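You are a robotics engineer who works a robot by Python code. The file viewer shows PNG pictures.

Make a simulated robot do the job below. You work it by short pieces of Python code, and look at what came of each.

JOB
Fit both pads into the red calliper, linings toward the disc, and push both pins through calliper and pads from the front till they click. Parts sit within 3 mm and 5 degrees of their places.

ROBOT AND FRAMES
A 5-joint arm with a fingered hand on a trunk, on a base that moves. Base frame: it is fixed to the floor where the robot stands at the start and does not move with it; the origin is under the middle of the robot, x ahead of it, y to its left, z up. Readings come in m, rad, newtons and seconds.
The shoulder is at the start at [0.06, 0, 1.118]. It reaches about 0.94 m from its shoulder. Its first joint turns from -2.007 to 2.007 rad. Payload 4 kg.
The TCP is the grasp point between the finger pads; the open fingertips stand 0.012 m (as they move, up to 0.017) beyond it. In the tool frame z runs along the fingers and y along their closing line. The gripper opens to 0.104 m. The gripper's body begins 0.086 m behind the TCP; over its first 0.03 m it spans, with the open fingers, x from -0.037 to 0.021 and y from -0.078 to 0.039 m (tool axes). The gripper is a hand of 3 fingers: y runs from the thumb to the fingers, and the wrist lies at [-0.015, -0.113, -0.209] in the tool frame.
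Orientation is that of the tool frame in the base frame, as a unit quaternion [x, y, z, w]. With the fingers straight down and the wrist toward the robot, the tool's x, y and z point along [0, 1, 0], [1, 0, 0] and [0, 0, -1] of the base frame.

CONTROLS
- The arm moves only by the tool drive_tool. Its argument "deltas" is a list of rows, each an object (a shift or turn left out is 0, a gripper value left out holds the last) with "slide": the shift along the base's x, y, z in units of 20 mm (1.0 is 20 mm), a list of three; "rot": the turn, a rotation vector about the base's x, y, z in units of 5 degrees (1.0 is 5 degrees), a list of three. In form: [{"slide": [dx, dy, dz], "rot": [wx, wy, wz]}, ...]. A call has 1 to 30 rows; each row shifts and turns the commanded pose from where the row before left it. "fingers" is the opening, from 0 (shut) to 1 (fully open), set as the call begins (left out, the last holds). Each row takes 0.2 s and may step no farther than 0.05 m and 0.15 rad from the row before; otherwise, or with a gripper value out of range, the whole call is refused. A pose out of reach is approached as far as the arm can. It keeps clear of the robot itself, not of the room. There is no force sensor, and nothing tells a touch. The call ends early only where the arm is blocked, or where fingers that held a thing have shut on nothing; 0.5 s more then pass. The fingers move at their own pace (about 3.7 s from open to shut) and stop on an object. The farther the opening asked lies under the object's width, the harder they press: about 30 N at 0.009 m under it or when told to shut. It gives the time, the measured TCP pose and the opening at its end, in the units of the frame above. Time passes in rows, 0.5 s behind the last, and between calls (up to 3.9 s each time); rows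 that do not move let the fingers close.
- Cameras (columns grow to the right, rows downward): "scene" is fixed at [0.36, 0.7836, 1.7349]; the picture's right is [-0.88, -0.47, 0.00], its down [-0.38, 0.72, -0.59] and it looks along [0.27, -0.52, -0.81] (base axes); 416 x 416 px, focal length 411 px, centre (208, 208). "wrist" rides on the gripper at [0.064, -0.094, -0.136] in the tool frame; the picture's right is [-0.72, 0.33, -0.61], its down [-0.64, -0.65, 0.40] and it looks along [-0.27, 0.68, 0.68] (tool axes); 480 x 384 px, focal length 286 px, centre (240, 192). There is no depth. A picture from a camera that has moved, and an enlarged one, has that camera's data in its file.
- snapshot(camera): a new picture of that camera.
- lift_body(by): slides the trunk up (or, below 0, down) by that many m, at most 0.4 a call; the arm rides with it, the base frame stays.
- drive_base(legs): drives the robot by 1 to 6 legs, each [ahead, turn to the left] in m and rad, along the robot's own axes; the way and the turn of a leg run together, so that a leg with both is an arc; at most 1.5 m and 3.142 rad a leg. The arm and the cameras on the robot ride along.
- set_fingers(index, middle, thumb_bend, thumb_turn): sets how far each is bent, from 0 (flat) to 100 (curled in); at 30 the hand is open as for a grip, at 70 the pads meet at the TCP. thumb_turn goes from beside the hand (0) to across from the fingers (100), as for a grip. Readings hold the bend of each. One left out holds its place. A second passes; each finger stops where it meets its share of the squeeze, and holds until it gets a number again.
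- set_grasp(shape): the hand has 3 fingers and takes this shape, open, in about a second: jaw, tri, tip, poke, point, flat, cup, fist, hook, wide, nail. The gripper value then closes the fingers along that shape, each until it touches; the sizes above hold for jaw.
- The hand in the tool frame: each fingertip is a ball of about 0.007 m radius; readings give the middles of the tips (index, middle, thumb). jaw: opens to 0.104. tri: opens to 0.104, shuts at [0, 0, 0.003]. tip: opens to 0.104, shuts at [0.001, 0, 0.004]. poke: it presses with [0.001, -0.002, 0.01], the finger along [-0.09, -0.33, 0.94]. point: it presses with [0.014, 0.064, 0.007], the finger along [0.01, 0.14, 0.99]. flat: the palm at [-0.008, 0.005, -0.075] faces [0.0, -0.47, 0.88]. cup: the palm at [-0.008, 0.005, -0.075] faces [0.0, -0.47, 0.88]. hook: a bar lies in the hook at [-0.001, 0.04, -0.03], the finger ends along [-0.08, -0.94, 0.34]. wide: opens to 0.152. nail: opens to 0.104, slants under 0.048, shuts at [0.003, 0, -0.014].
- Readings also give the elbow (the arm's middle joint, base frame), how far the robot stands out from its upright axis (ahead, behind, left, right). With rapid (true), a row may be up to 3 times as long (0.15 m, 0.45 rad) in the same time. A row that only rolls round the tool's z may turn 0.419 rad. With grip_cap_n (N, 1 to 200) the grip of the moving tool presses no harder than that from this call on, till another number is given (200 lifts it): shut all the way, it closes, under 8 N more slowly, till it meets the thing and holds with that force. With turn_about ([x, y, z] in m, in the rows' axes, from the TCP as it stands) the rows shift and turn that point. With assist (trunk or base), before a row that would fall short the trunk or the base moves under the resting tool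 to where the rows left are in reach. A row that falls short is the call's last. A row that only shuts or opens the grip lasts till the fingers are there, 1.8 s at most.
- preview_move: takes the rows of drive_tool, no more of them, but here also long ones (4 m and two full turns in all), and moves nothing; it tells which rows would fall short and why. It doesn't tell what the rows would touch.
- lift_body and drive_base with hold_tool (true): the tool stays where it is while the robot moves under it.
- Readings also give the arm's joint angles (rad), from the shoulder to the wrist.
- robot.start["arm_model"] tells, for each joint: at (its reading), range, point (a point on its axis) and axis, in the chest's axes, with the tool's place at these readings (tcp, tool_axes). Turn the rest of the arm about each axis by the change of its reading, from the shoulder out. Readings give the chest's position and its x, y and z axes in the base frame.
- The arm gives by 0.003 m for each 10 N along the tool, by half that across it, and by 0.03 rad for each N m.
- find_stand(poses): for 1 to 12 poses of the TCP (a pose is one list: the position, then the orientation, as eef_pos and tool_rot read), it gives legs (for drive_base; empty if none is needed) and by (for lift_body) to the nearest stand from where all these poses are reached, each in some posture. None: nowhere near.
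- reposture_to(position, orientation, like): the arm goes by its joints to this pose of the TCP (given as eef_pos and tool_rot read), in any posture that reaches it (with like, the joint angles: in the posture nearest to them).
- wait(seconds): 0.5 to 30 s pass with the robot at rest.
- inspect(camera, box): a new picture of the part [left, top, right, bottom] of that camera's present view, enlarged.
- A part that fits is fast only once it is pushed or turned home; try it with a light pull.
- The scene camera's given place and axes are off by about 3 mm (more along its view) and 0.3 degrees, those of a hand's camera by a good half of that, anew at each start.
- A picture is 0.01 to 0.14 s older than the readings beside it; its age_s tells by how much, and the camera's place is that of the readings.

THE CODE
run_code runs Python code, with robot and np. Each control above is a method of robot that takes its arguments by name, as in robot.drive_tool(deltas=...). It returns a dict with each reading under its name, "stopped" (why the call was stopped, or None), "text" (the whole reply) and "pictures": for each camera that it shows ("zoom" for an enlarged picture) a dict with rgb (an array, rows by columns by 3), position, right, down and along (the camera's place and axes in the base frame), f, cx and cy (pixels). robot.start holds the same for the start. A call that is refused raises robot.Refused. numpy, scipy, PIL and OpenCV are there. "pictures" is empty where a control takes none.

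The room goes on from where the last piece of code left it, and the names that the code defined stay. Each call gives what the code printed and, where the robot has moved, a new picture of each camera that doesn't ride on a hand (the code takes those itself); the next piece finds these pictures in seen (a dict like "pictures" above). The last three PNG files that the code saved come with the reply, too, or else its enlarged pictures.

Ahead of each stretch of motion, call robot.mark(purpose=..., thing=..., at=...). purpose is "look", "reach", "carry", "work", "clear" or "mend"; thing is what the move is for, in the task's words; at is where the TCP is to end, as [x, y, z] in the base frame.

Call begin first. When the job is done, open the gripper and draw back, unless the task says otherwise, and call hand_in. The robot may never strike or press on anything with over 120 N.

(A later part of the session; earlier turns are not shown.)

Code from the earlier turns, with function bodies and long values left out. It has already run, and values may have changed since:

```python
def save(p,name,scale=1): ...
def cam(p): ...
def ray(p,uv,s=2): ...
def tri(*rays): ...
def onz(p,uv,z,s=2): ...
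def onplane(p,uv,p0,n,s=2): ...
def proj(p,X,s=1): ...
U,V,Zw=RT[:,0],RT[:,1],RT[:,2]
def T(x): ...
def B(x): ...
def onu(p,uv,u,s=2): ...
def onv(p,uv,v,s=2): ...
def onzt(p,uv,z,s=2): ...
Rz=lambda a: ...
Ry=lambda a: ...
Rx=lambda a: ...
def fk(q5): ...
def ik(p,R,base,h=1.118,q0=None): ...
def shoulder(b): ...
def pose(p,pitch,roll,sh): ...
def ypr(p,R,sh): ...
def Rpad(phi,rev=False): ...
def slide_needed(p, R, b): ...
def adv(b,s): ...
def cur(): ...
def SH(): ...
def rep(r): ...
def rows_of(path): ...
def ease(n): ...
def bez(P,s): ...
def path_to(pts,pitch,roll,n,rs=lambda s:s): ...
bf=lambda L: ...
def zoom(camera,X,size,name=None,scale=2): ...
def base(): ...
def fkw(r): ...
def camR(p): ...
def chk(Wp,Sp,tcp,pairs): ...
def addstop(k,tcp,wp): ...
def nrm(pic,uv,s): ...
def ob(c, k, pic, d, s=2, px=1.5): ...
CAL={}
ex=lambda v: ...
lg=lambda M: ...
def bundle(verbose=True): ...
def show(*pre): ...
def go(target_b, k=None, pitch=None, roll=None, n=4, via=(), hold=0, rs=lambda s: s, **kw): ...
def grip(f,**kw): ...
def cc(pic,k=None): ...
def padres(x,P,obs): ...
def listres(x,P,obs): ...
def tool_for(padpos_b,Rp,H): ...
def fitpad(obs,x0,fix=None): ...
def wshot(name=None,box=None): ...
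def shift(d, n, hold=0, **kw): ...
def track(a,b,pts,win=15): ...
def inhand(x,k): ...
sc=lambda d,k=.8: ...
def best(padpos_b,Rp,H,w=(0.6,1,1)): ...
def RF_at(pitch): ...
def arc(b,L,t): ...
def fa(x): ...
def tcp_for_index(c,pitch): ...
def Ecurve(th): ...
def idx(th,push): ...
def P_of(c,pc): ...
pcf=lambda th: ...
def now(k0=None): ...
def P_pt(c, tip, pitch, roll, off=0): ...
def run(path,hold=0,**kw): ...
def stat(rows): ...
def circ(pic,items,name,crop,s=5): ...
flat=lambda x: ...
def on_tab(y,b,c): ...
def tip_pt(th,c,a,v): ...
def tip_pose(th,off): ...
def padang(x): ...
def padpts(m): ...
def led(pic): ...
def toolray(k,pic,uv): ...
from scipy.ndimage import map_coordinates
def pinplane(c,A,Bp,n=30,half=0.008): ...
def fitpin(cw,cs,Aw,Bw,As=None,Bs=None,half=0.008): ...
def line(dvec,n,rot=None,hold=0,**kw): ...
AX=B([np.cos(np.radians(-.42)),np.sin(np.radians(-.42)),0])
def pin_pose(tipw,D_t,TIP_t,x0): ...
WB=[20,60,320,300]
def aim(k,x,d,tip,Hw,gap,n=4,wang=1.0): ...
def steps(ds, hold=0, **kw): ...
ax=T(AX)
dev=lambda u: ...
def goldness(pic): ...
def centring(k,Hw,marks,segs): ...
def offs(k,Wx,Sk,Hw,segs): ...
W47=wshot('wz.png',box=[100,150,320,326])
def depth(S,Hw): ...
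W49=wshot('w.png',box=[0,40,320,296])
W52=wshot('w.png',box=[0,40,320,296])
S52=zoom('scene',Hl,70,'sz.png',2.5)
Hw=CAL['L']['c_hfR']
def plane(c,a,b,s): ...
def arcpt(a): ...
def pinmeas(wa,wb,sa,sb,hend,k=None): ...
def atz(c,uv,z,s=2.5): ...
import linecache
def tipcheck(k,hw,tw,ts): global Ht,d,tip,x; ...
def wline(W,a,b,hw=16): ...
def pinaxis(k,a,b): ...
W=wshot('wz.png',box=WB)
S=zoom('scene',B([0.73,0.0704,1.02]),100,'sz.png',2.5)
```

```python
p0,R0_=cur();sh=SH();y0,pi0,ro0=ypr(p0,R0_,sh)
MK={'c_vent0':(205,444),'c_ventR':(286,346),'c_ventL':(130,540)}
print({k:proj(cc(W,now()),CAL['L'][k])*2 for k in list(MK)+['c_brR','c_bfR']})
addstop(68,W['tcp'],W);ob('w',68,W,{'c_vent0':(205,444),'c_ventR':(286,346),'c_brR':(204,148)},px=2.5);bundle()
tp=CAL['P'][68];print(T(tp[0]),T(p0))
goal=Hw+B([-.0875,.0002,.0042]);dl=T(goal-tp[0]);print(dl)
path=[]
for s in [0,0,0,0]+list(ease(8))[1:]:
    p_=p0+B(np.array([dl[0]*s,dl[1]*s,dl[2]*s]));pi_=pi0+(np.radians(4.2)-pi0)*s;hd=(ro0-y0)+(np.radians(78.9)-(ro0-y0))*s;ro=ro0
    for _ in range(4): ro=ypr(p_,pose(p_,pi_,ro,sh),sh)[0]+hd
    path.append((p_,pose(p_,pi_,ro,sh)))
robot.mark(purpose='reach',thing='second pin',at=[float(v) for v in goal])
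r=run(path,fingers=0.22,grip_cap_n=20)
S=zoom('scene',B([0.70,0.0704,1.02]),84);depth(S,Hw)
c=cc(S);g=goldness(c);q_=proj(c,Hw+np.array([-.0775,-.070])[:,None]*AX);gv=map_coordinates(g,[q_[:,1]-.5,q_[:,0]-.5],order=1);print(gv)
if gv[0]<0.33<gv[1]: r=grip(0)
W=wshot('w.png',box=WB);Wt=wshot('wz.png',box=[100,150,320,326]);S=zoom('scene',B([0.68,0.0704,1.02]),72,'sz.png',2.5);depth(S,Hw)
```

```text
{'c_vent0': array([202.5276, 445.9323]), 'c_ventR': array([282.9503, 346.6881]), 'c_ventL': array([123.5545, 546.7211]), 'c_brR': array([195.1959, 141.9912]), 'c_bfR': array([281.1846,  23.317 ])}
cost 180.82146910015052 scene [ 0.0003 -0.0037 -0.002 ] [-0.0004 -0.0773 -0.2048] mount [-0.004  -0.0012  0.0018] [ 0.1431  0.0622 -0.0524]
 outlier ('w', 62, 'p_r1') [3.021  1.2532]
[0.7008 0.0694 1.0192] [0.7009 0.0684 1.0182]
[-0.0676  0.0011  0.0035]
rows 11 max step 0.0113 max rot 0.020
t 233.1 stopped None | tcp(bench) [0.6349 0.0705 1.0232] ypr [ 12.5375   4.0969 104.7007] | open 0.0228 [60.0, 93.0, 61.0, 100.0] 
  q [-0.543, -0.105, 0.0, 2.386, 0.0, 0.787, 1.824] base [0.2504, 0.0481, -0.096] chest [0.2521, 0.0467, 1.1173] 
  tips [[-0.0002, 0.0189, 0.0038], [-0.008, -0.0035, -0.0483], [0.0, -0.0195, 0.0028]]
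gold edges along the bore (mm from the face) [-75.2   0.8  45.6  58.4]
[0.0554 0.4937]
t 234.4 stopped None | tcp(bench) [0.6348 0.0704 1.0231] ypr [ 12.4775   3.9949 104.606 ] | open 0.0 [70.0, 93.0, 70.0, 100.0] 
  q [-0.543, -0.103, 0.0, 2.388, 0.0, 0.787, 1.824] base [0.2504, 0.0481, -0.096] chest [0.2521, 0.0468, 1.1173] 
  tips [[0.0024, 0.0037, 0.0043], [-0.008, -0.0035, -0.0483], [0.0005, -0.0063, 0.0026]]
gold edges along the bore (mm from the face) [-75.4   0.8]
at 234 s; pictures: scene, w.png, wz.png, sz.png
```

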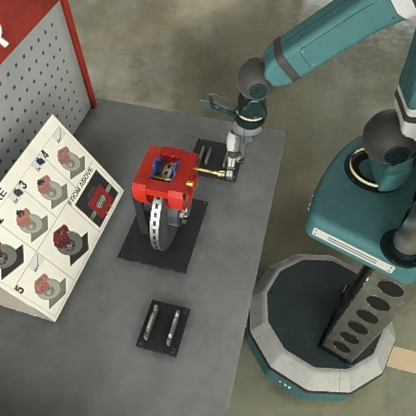

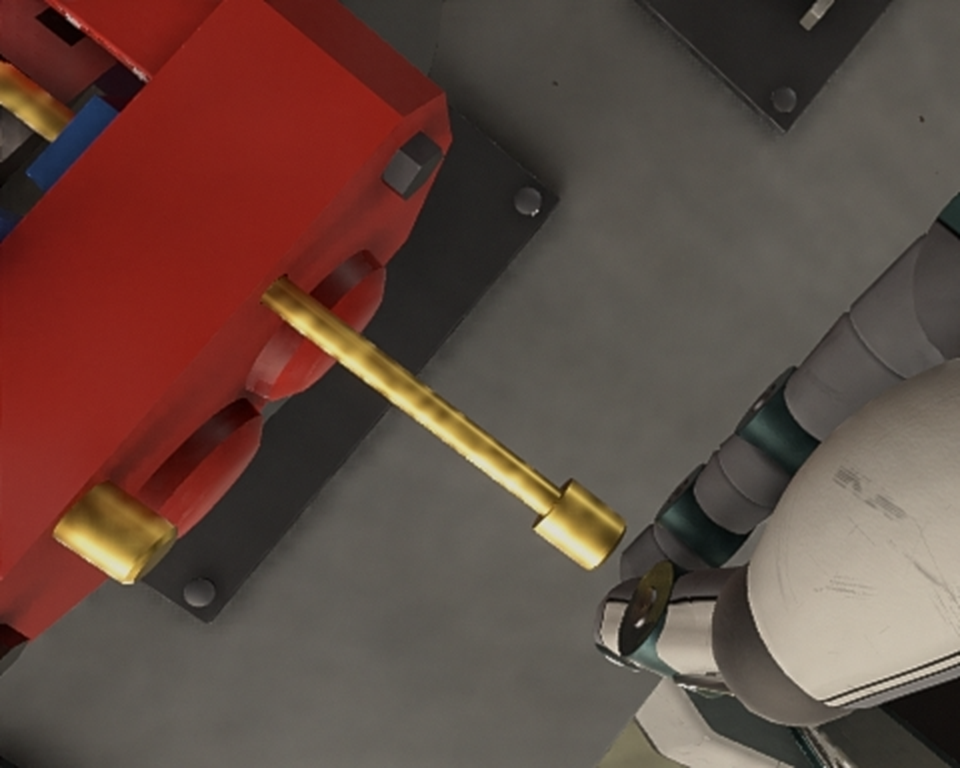

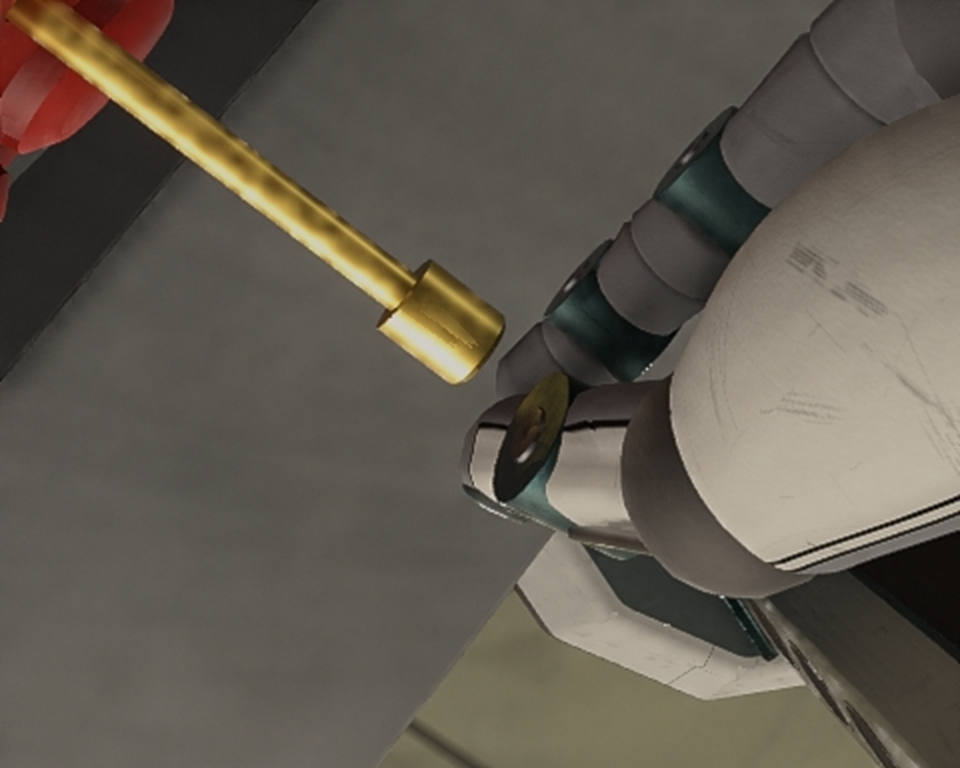

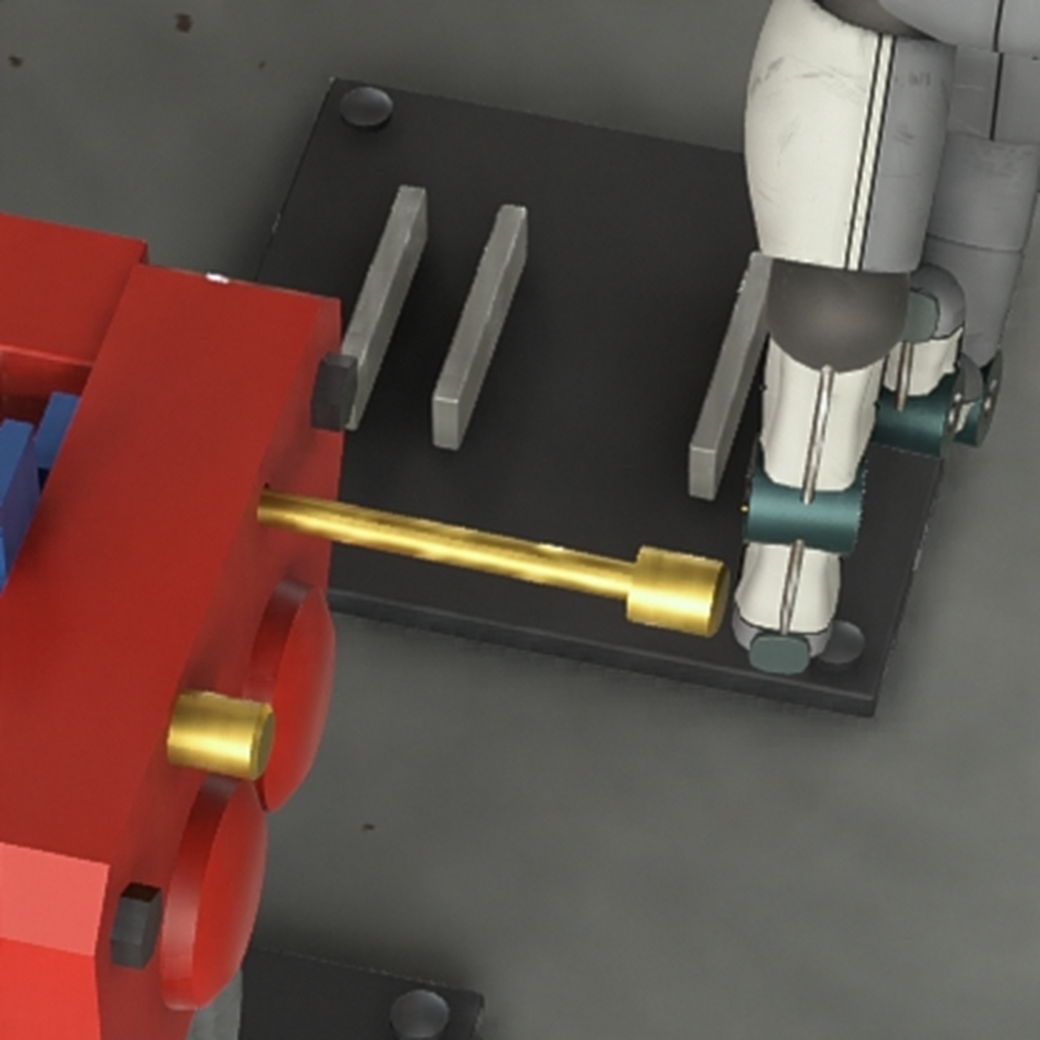

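```python
addstop(69,W['tcp'],W);ob('w',69,W,{'c_plbR':(527,201),'c_hfR':(274,289)},px=2);bundle()
tp=CAL['P'][69]
hd_,e=tri(ray(cc(Wt,69),(441,322)),ray(cc(S),(676,591),2.5));print('head mid',T(hd_-Hw),e,'tool',tp[1].T@(hd_-tp[0]),'tcp',T(tp[0]-Hw))
for t_ in ([0.0024,0.0037,0.0043],[0.0066,0.0027,0.0039],[0.0005,-0.0063,0.0026]):print(T(tp[0]+tp[1]@np.array(t_)-hd_))
save(W47,'old47.png',2);save(W49,'old49.png',2)
```

```text
cost 182.06257834015693 scene [ 0.0003 -0.0038 -0.002 ] [-0.0008 -0.0767 -0.2042] mount [-0.004  -0.0012  0.0018] [ 0.1434  0.0603 -0.0526]
 outlier ('w', 62, 'p_r1') [3.0202 1.2533]
head mid [-0.068   0.0007 -0.0015] [0. 0.] tool [0.0181 0.0033 0.0068] tcp [-0.0866 -0.0002  0.0046]
[-0.0159 -0.0013  0.0006]
[-0.0117 -0.0009  0.0018]
[-0.018   0.0056  0.008 ]
at 234 s; pictures: old47.png, old49.png
```

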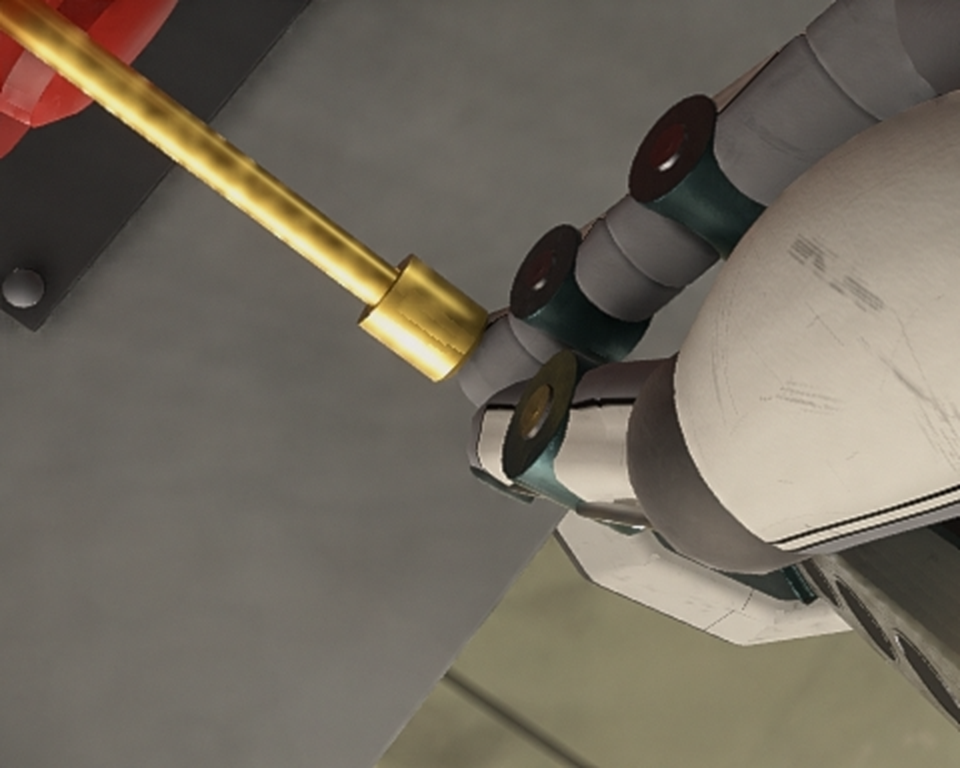

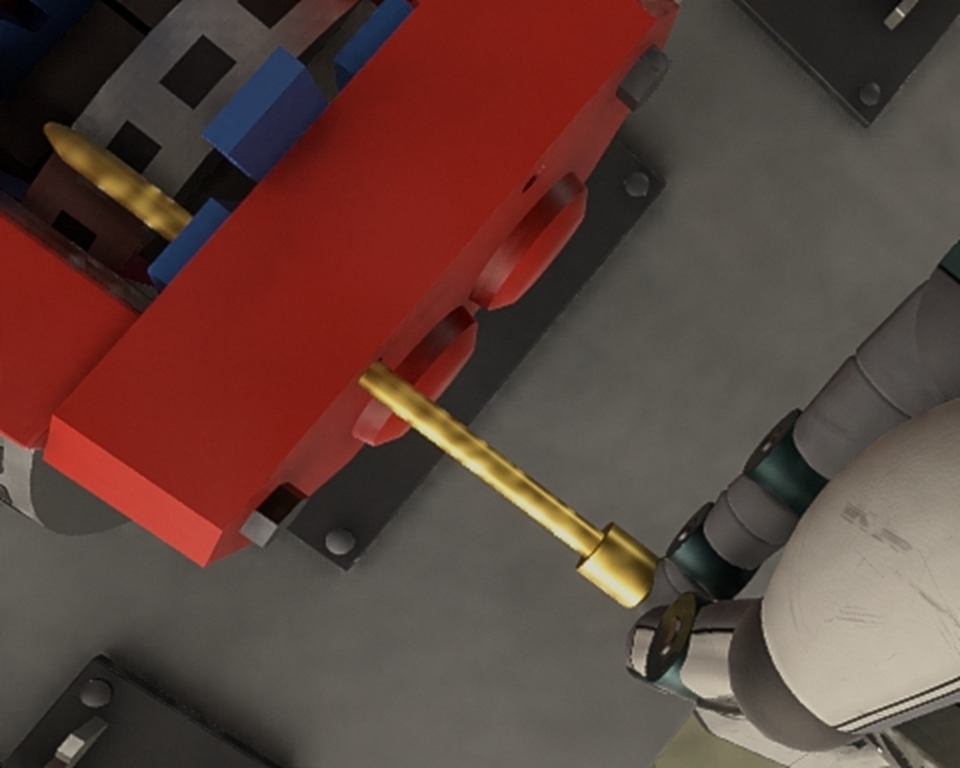

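```python
robot.mark(purpose='work',thing='second pin',at=[float(v) for v in Hw+B([-.021,-.0005,.002])])
r=steps([ax*.0005+np.array([0,-.0002,-.002]),ax*.0015+np.array([0,0,-.0006]),ax*.002,ax*.003,ax*.003,ax*.003,ax*.002])
W=wshot('w.png',box=WB);Wt=wshot('wz.png',box=[100,150,320,326]);S=zoom('scene',B([0.72,0.0704,1.02]),90,'sz.png',2.5);depth(S,Hw)
```

```text
rows 7 max step 0.0030 max rot 0.000
t 236.2 stopped None | tcp(bench) [0.6436 0.0694 1.0194] ypr [ 11.6529   3.7387 103.7159] | open 0.0 [70.0, 95.0, 70.0, 100.0] 
  q [-0.534, -0.063, 0.0, 2.354, 0.0, 0.784, 1.815] base [0.2503, 0.0481, -0.094] chest [0.2507, 0.048, 1.1179] 
  tips [[0.0016, 0.0017, 0.0042], [-0.0076, -0.0042, -0.0505], [0.0004, -0.0088, 0.0025]]
gold edges along the bore (mm from the face) [-68.2   1.   45.6  65.2]
at 238 s; pictures: scene, w.png, wz.png, sz.png
```

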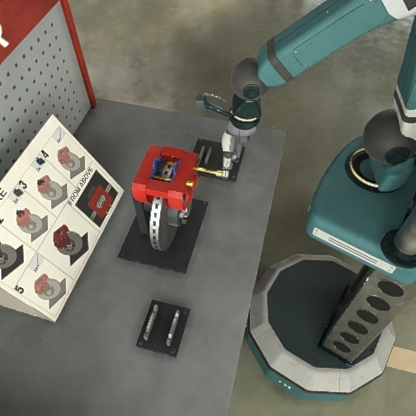

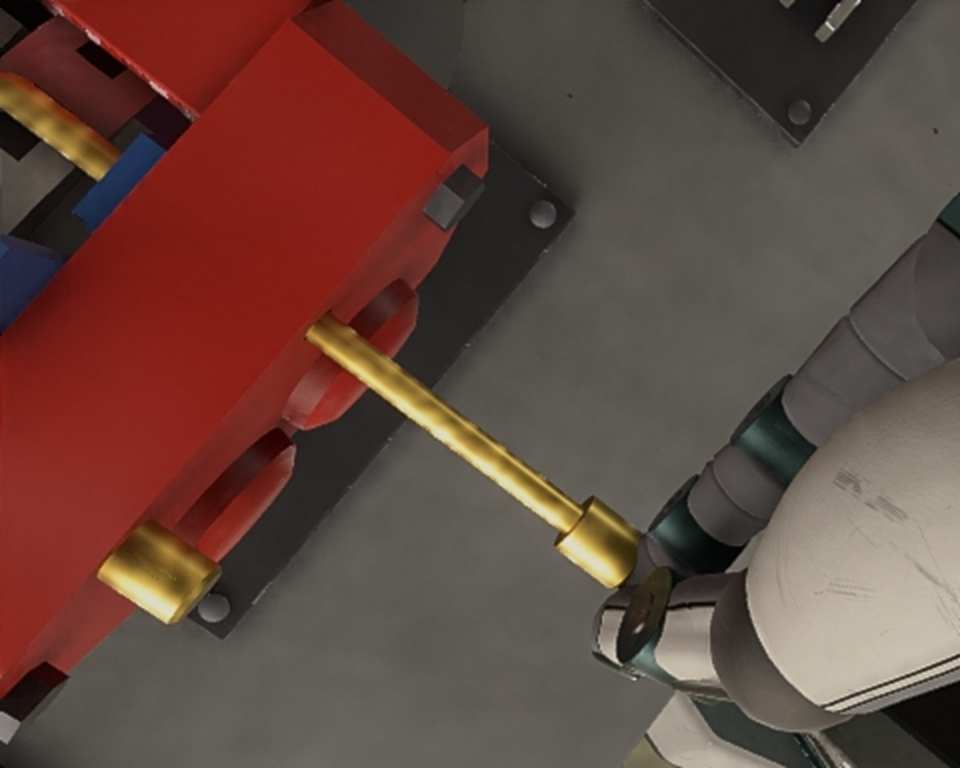

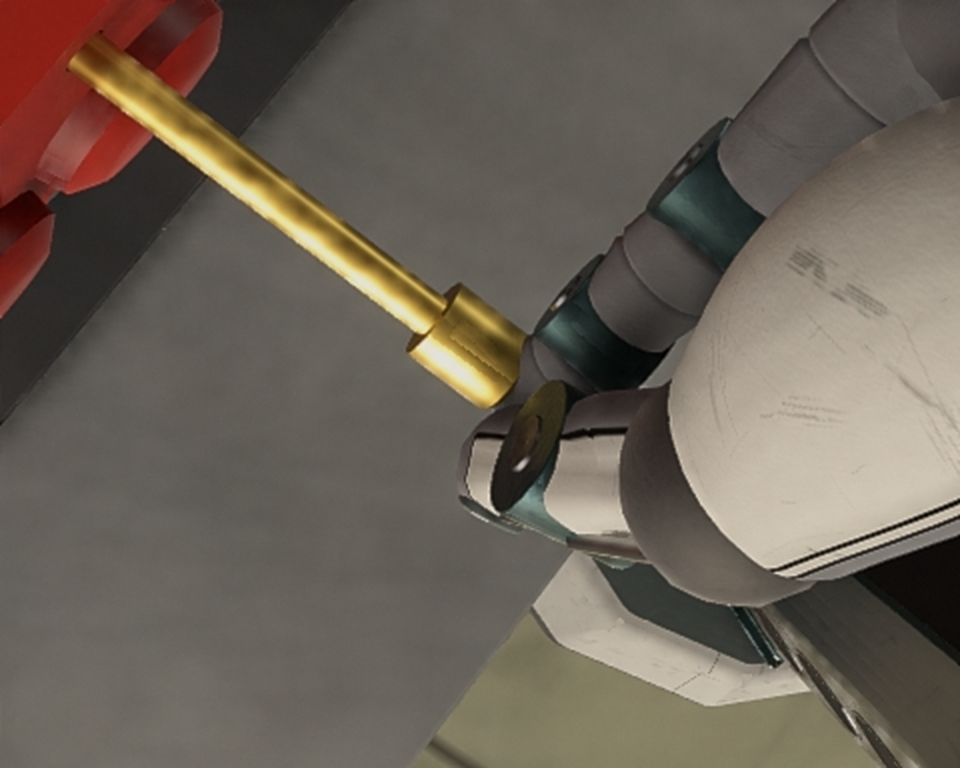

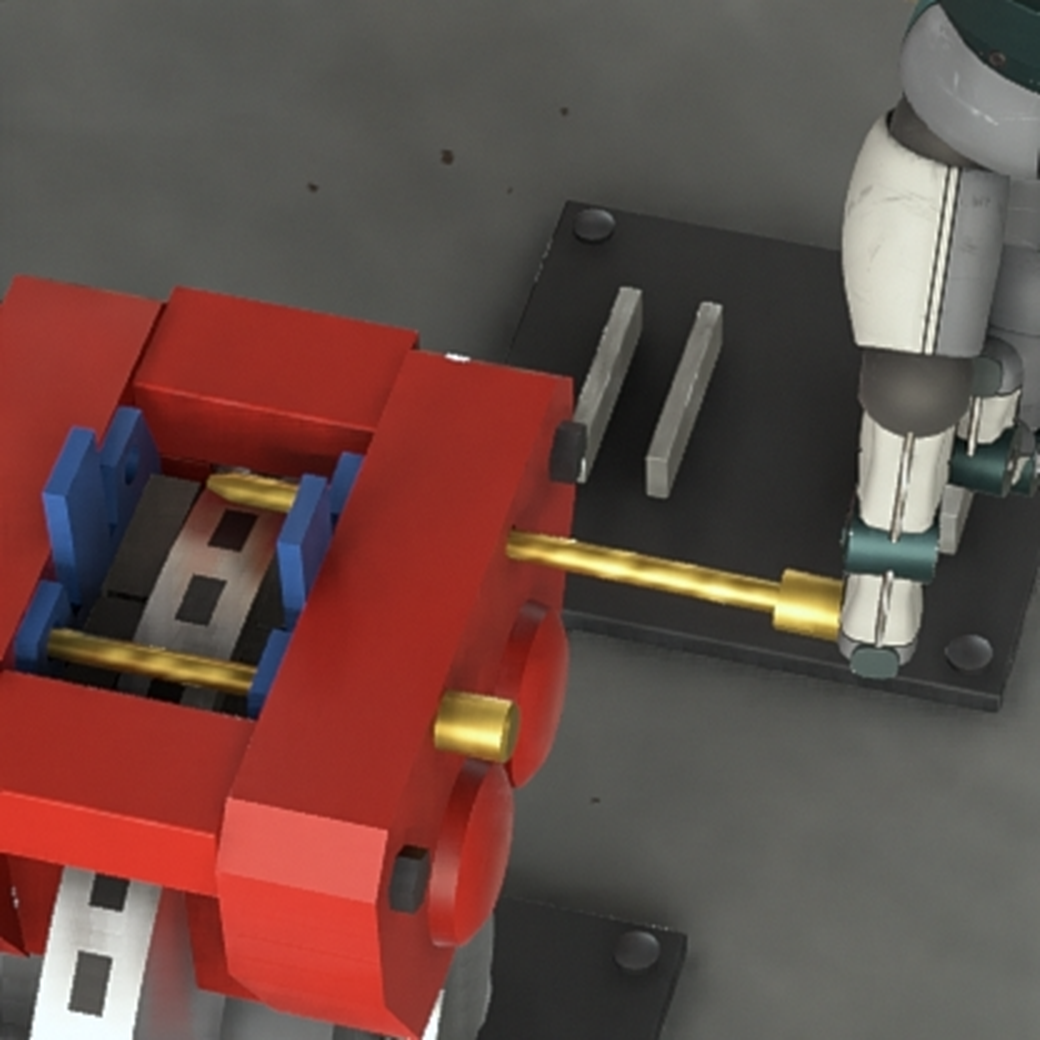

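```python
r=steps([(ax*0.027+np.array([0,.0005,.0005]))*k for k in np.diff(ease(8))])
W=wshot('w.png',box=[0,40,320,296]);S=zoom('scene',B([0.74,0.08,1.02]),90,'sz.png',2.5);depth(S,Hw)
```

```text
rows 8 max step 0.0045 max rot 0.000
t 240.7 stopped None | tcp(bench) [0.6732 0.0702 1.0212] ypr [ 10.7841   3.7041 102.9574] | open 0.0 [70.0, 97.0, 68.0, 100.0] 
  q [-0.52, 0.014, 0.0, 2.269, 0.0, 0.796, 1.801] base [0.2504, 0.0481, -0.096] chest [0.2507, 0.0479, 1.1179] 
  tips [[0.0031, 0.0021, 0.0042], [-0.0082, -0.0038, -0.0529], [-0.0002, -0.0089, 0.0018]]
gold edges along the bore (mm from the face) [-39.4   1.   45.6  80.2]
at 241 s; pictures: scene, w.png, sz.png
```

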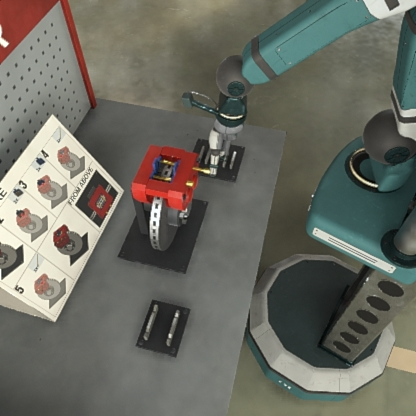

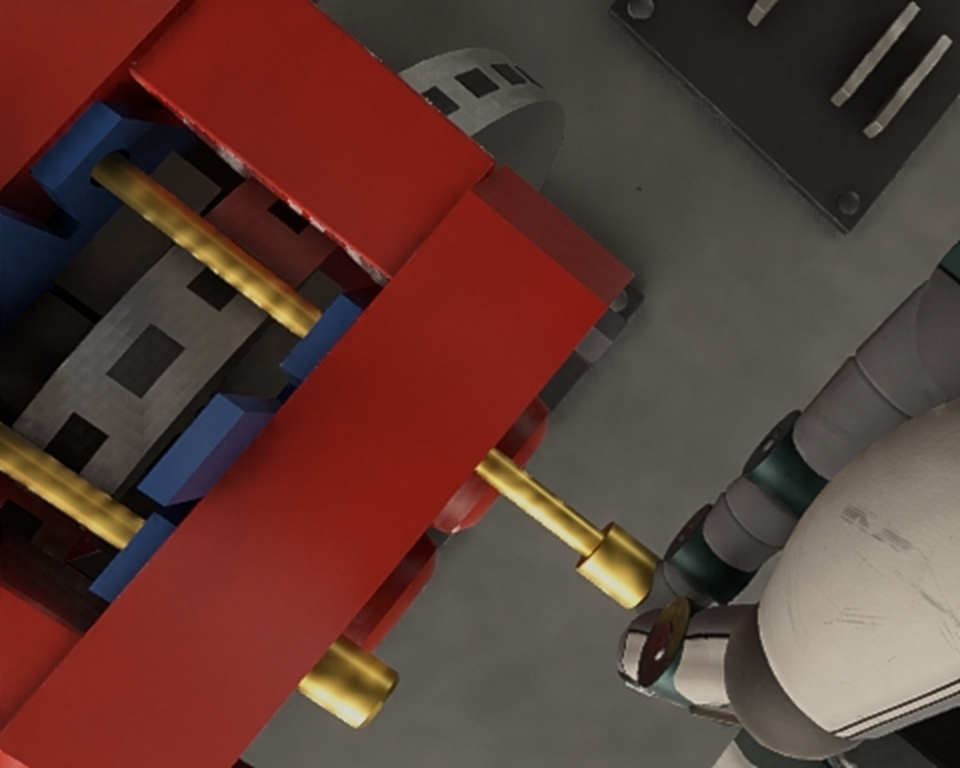

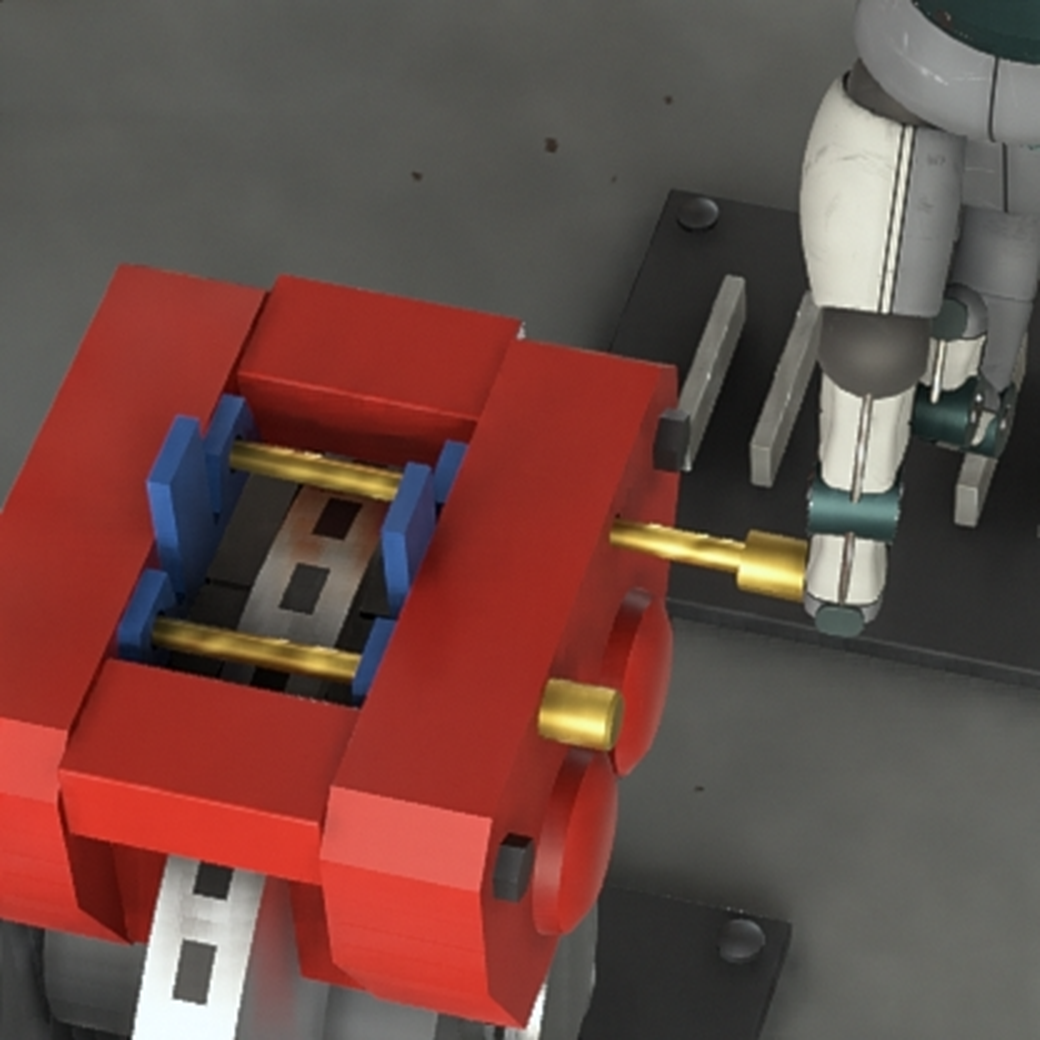

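```python
r=steps([ax*k*0.028 for k in np.diff(ease(8))]+[ax*.0015,ax*.0015],hold=1)
W=wshot('w.png',box=[0,40,320,296]);S=zoom('scene',B([0.765,0.09,1.02]),90,'sz.png',2.5);depth(S,Hw);depth(S,CAL['L']['c_hfL'])
```

```text
rows 11 max step 0.0047 max rot 0.000
t 242.9 stopped None | tcp(bench) [0.7009 0.0701 1.0219] ypr [ 10.1254   3.6017 102.1496] | open 0.0 [70.0, 97.0, 68.0, 100.0] 
  q [-0.503, 0.093, 0.0, 2.175, 0.0, 0.815, 1.784] base [0.2503, 0.0481, -0.094] chest [0.2499, 0.0467, 1.1186] 
  tips [[0.0031, 0.0021, 0.0042], [-0.0082, -0.0038, -0.0529], [-0.0002, -0.0089, 0.0018]]
gold edges along the bore (mm from the face) [-11.    2.4  45.6  80.2]
gold edges along the bore (mm from the face) [-14.6   2.4  39.4  80.2]
at 243 s; pictures: scene, w.png, sz.png
```

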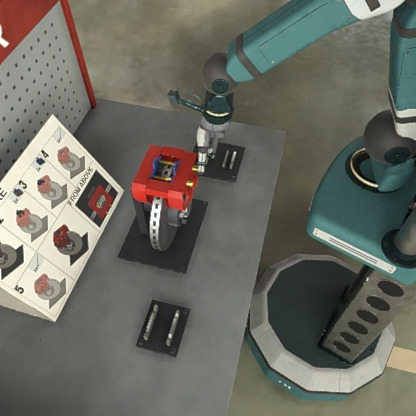

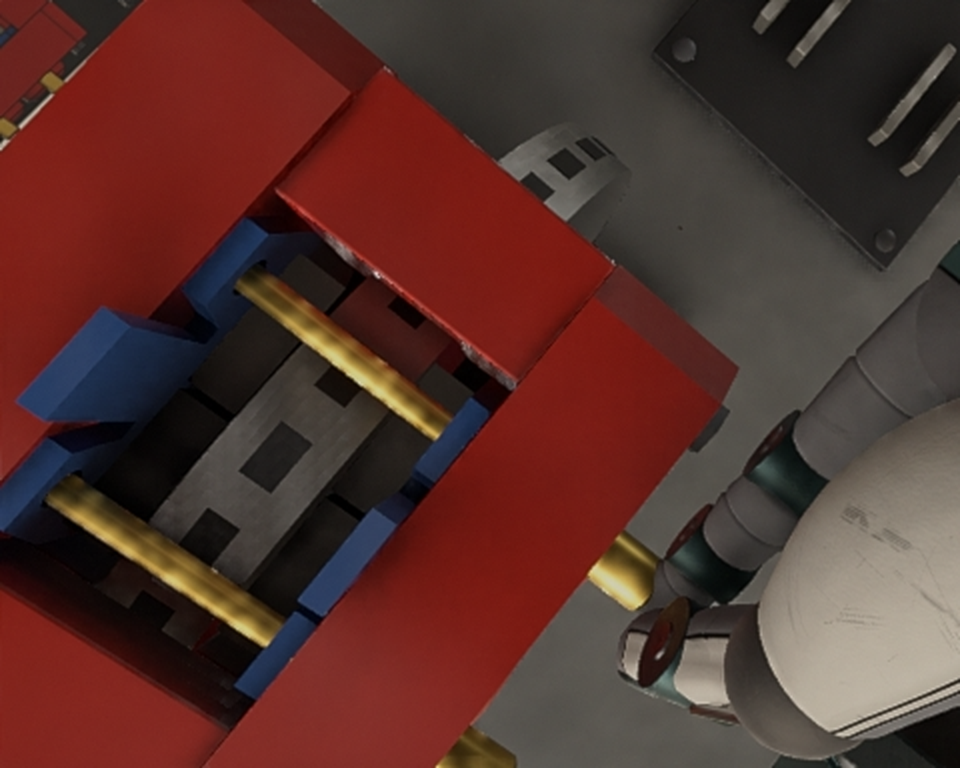

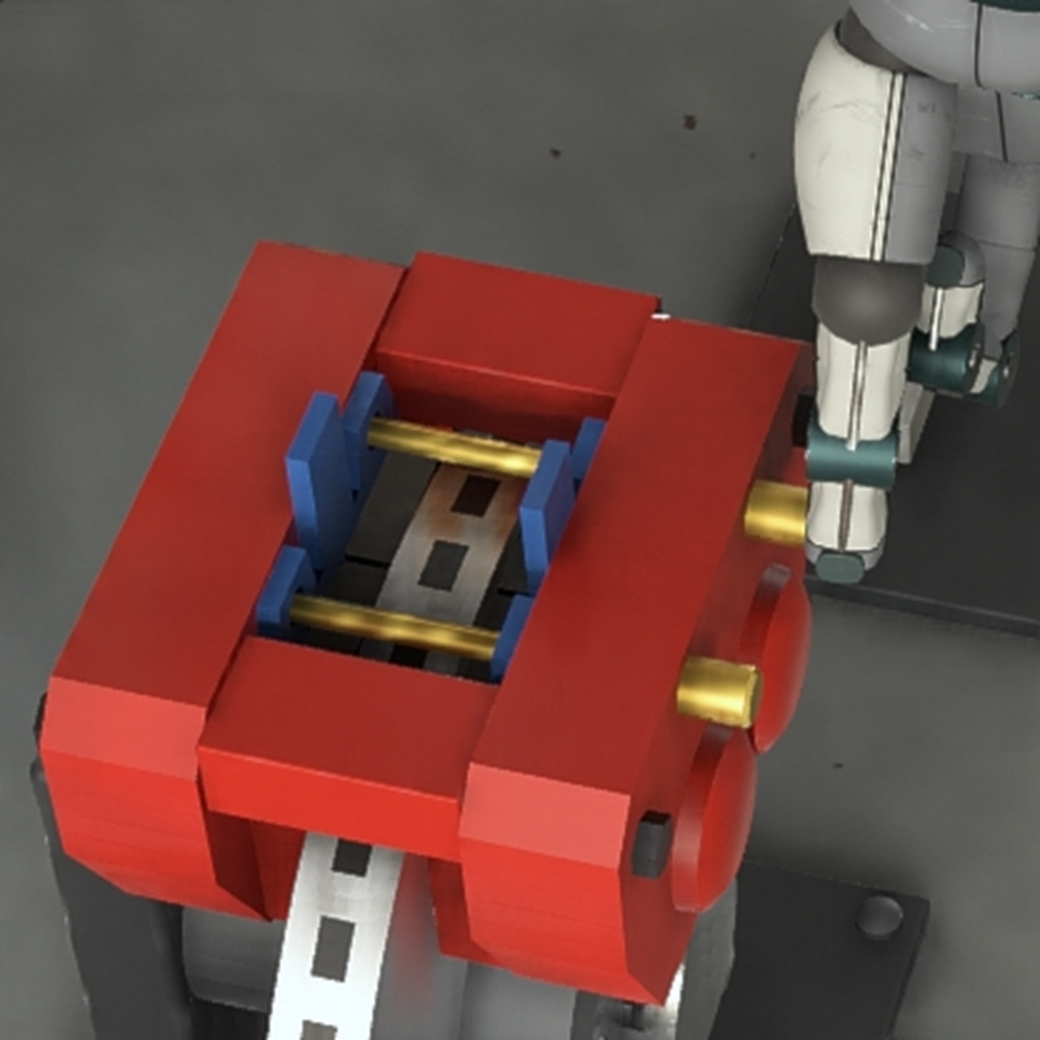

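```python
cs=cc(S)
# bolt, from the left one seen in the scene picture, mirrored about the calliper's middle
o,dr=ray(cs,(662,846),2.5);bl=T(o+dr*((0.7155-o@U)/(dr@U)));print('left bolt face',bl,'right',0.1885-bl[1])
o,dr=ray(cs,(640,843),2.5);print('left bolt base',T(o+dr*((0.7212-o@U)/(dr@U))))
o,dr=ray(cs,(783,660),2.5);print('right boss face',T(o+dr*((0.7145-o@U)/(dr@U))))
save(W52,'old52.png',2);save(S52,'olds52.png',2.5)
```

```text
left bolt face [0.7155 0.1548 1.0152] right 0.03370209885545125
left bolt base [0.7212 0.1512 1.0097]
right boss face [0.7145 0.0747 0.9773]
at 243 s; pictures: old52.png, olds52.png
```

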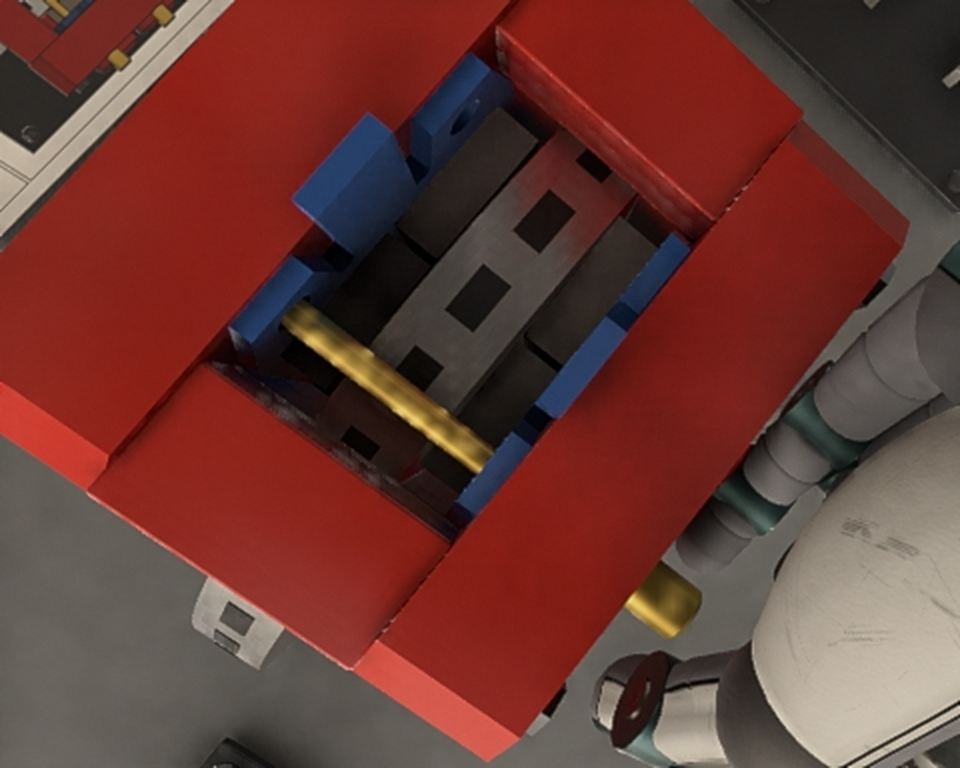

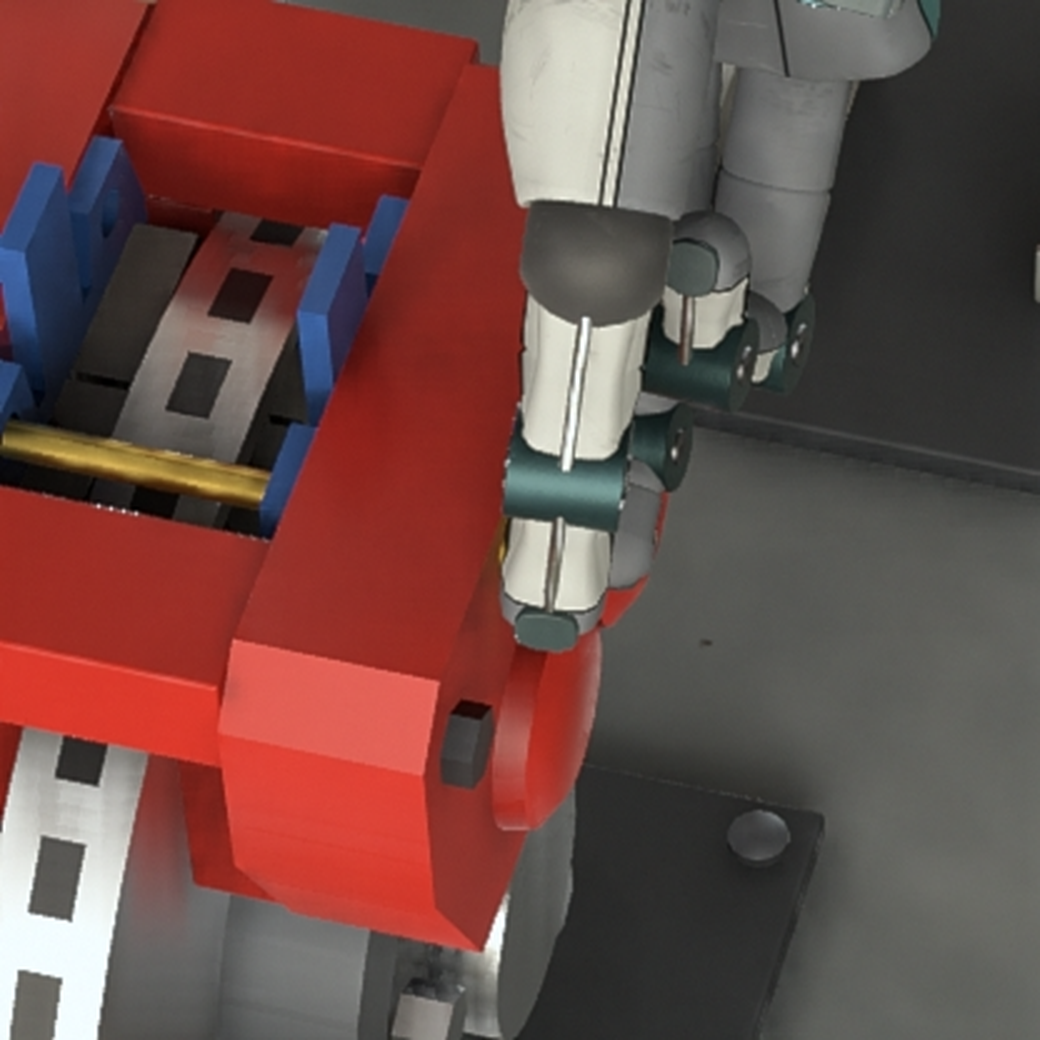

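```python
robot.mark(purpose='work',thing='second pin (light pull)',at=[float(v) for v in Hw+B([-.011,-.0013,.0025])])
r=steps([ax*-.004,ax*-.004+np.array([0,-.0005,0]),ax*-.003+np.array([0,-.0005,0])])
p0,R0_=cur();sh=SH();y0,pi0,ro0=ypr(p0,R0_,sh);path=[]
for du_,f in zip([0,0,0,0,.001,.005,.010,.0135],[0,.15,.4,.7,.9,1,1,1]):
    p_=p0+AX*du_;hd=ro0-y0+np.radians(11)*f;ro=ro0
    for _ in range(4): ro=ypr(p_,pose(p_,pi0,ro,sh),sh)[0]+hd
    path.append((p_,pose(p_,pi0,ro,sh)))
r=run(path,fingers=0.19)
print(T(cur()[0]-Hw))
W=wshot('w.png',box=[0,40,320,296]);S=zoom('scene',Hw,70,'sz.png',2.5);depth(S,Hw)
```

```text
rows 3 max step 0.0040 max rot 0.000
t 243.8 stopped None | tcp(bench) [0.6978 0.0698 1.0208] ypr [ 10.1536   3.9443 102.29  ] | open 0.0 [70.0, 97.0, 68.0, 100.0] 
  q [-0.506, 0.072, 0.0, 2.199, 0.0, 0.799, 1.787] base [0.2506, 0.0481, -0.096] chest [0.252, 0.0477, 1.1183] 
  tips [[0.0031, 0.0021, 0.0042], [-0.0082, -0.0038, -0.0529], [-0.0002, -0.0089, 0.0018]]
rows 7 max step 0.0050 max rot 0.058
t 245.5 stopped None | tcp(bench) [0.7096 0.0696 1.0206] ypr [ 10.4969   3.9919 113.4914] | open 0.0237 [60.0, 93.0, 60.0, 100.0] 
  q [-0.511, 0.089, 0.0, 2.176, 0.0, 0.805, 1.983] base [0.2504, 0.0481, -0.096] chest [0.2521, 0.0478, 1.1183] 
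  tips [[-0.0002, 0.0192, 0.004], [-0.0072, -0.0036, -0.0468], [-0.0001, -0.0192, 0.0016]]
[-0.0112 -0.0007  0.0022]
gold edges along the bore (mm from the face) [-14.2 -13.4  45.6  80.4]
at 246 s; pictures: scene, w.png, sz.png
```

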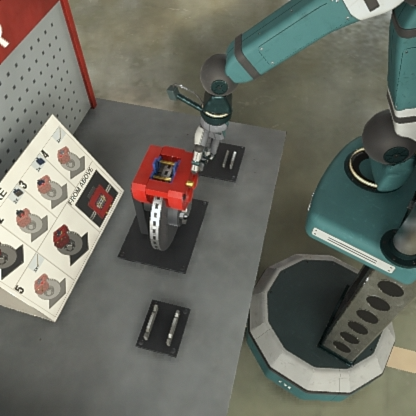

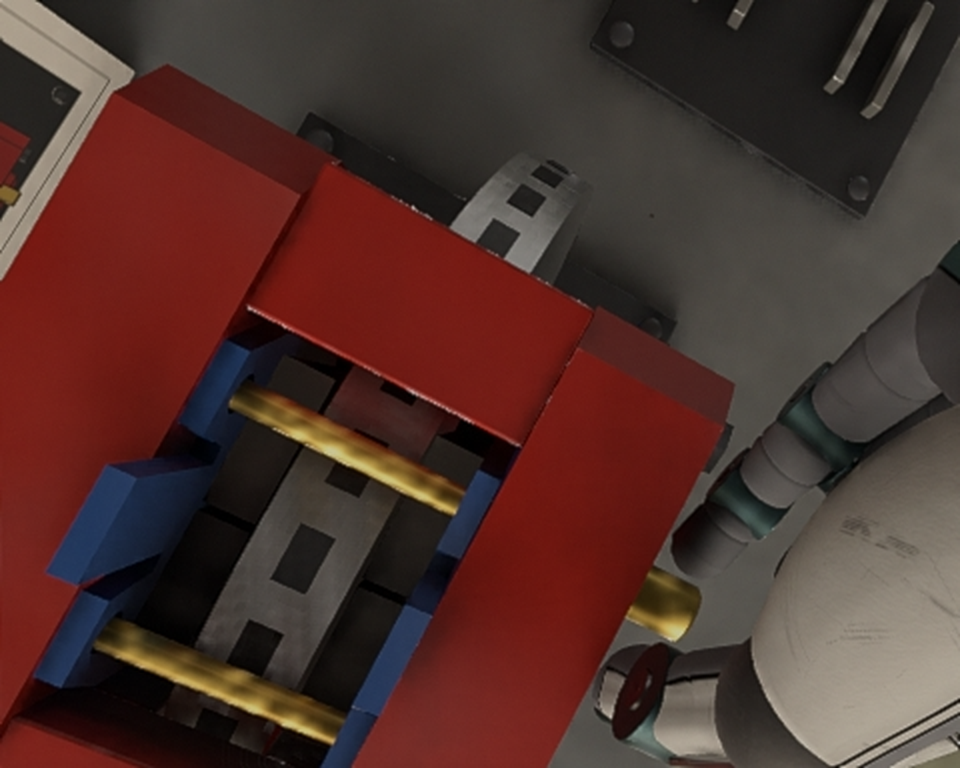

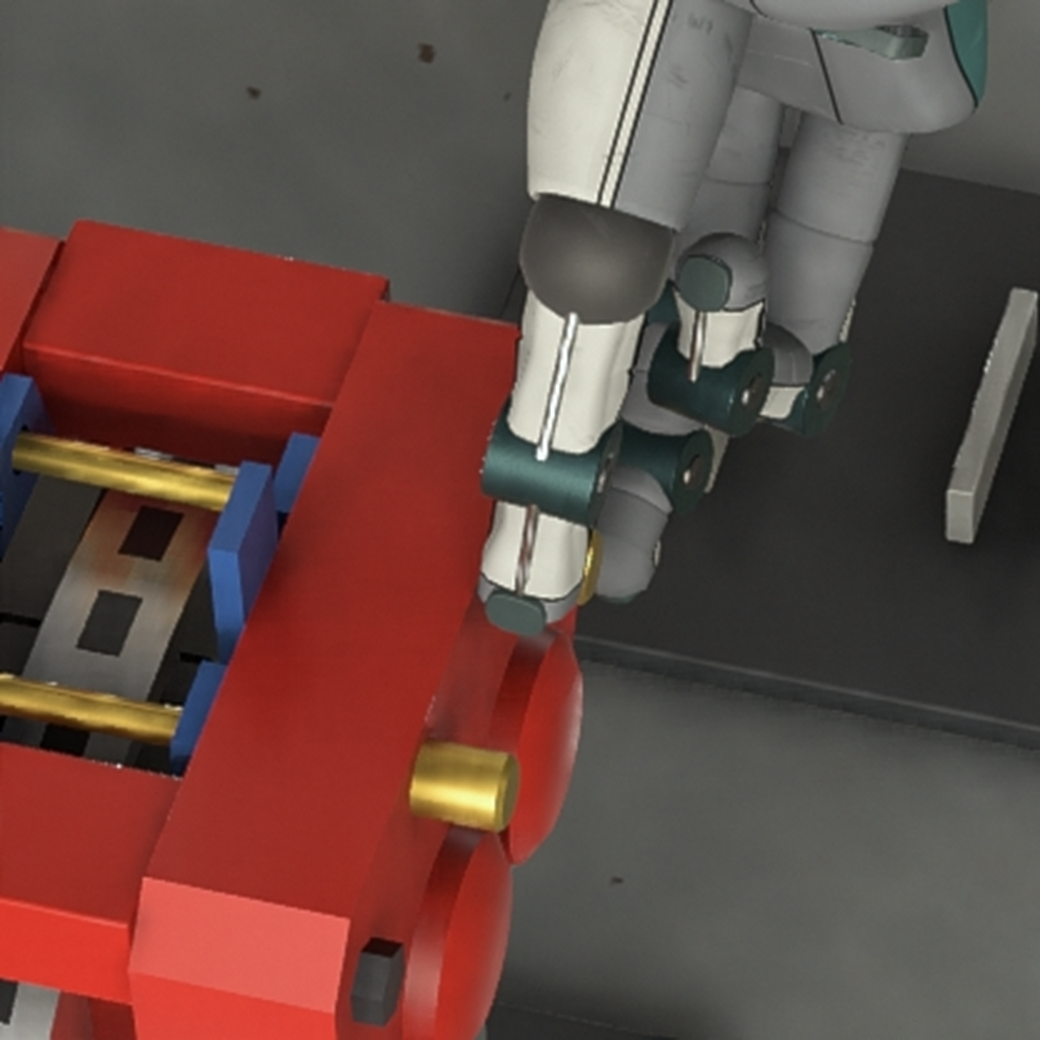

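```python
r=steps([ax*.001],hold=4,fingers=0,grip_cap_n=8)
r=steps([ax*-.002,ax*-.002,ax*-.001])
W=wshot('w.png',box=[100,150,320,326]);S=zoom('scene',Hw,70,'sz.png',2.5);depth(S,Hw)
```

```text
rows 5 max step 0.0010 max rot 0.000
t 247.0 stopped None | tcp(bench) [0.7095 0.0698 1.0205] ypr [ 10.5423   4.0914 113.5715] | open 0.0088 [65.0, 94.0, 68.0, 100.0] 
  q [-0.511, 0.089, 0.0, 2.176, 0.0, 0.805, 1.983] base [0.2504, 0.0481, -0.094] chest [0.252, 0.0478, 1.1183] 
  tips [[0.0007, 0.0118, 0.0044], [-0.0077, -0.003, -0.0485], [0.0005, -0.0093, 0.0034]]
rows 3 max step 0.0020 max rot 0.000
t 248.0 stopped None | tcp(bench) [0.7083 0.0692 1.0206] ypr [ 10.6643   4.224  113.6189] | open 0.0084 [66.0, 100.0, 68.0, 100.0] 
  q [-0.513, 0.08, 0.0, 2.189, 0.0, 0.798, 1.984] base [0.2505, 0.0481, -0.096] chest [0.2533, 0.0474, 1.118] 
  tips [[0.0007, 0.0118, 0.0044], [-0.0087, -0.0038, -0.0576], [0.0011, -0.0109, 0.0028]]
gold edges along the bore (mm from the face) [ 1.4  2.4 45.6 80.4]
at 248 s; pictures: scene, w.png, sz.png
```

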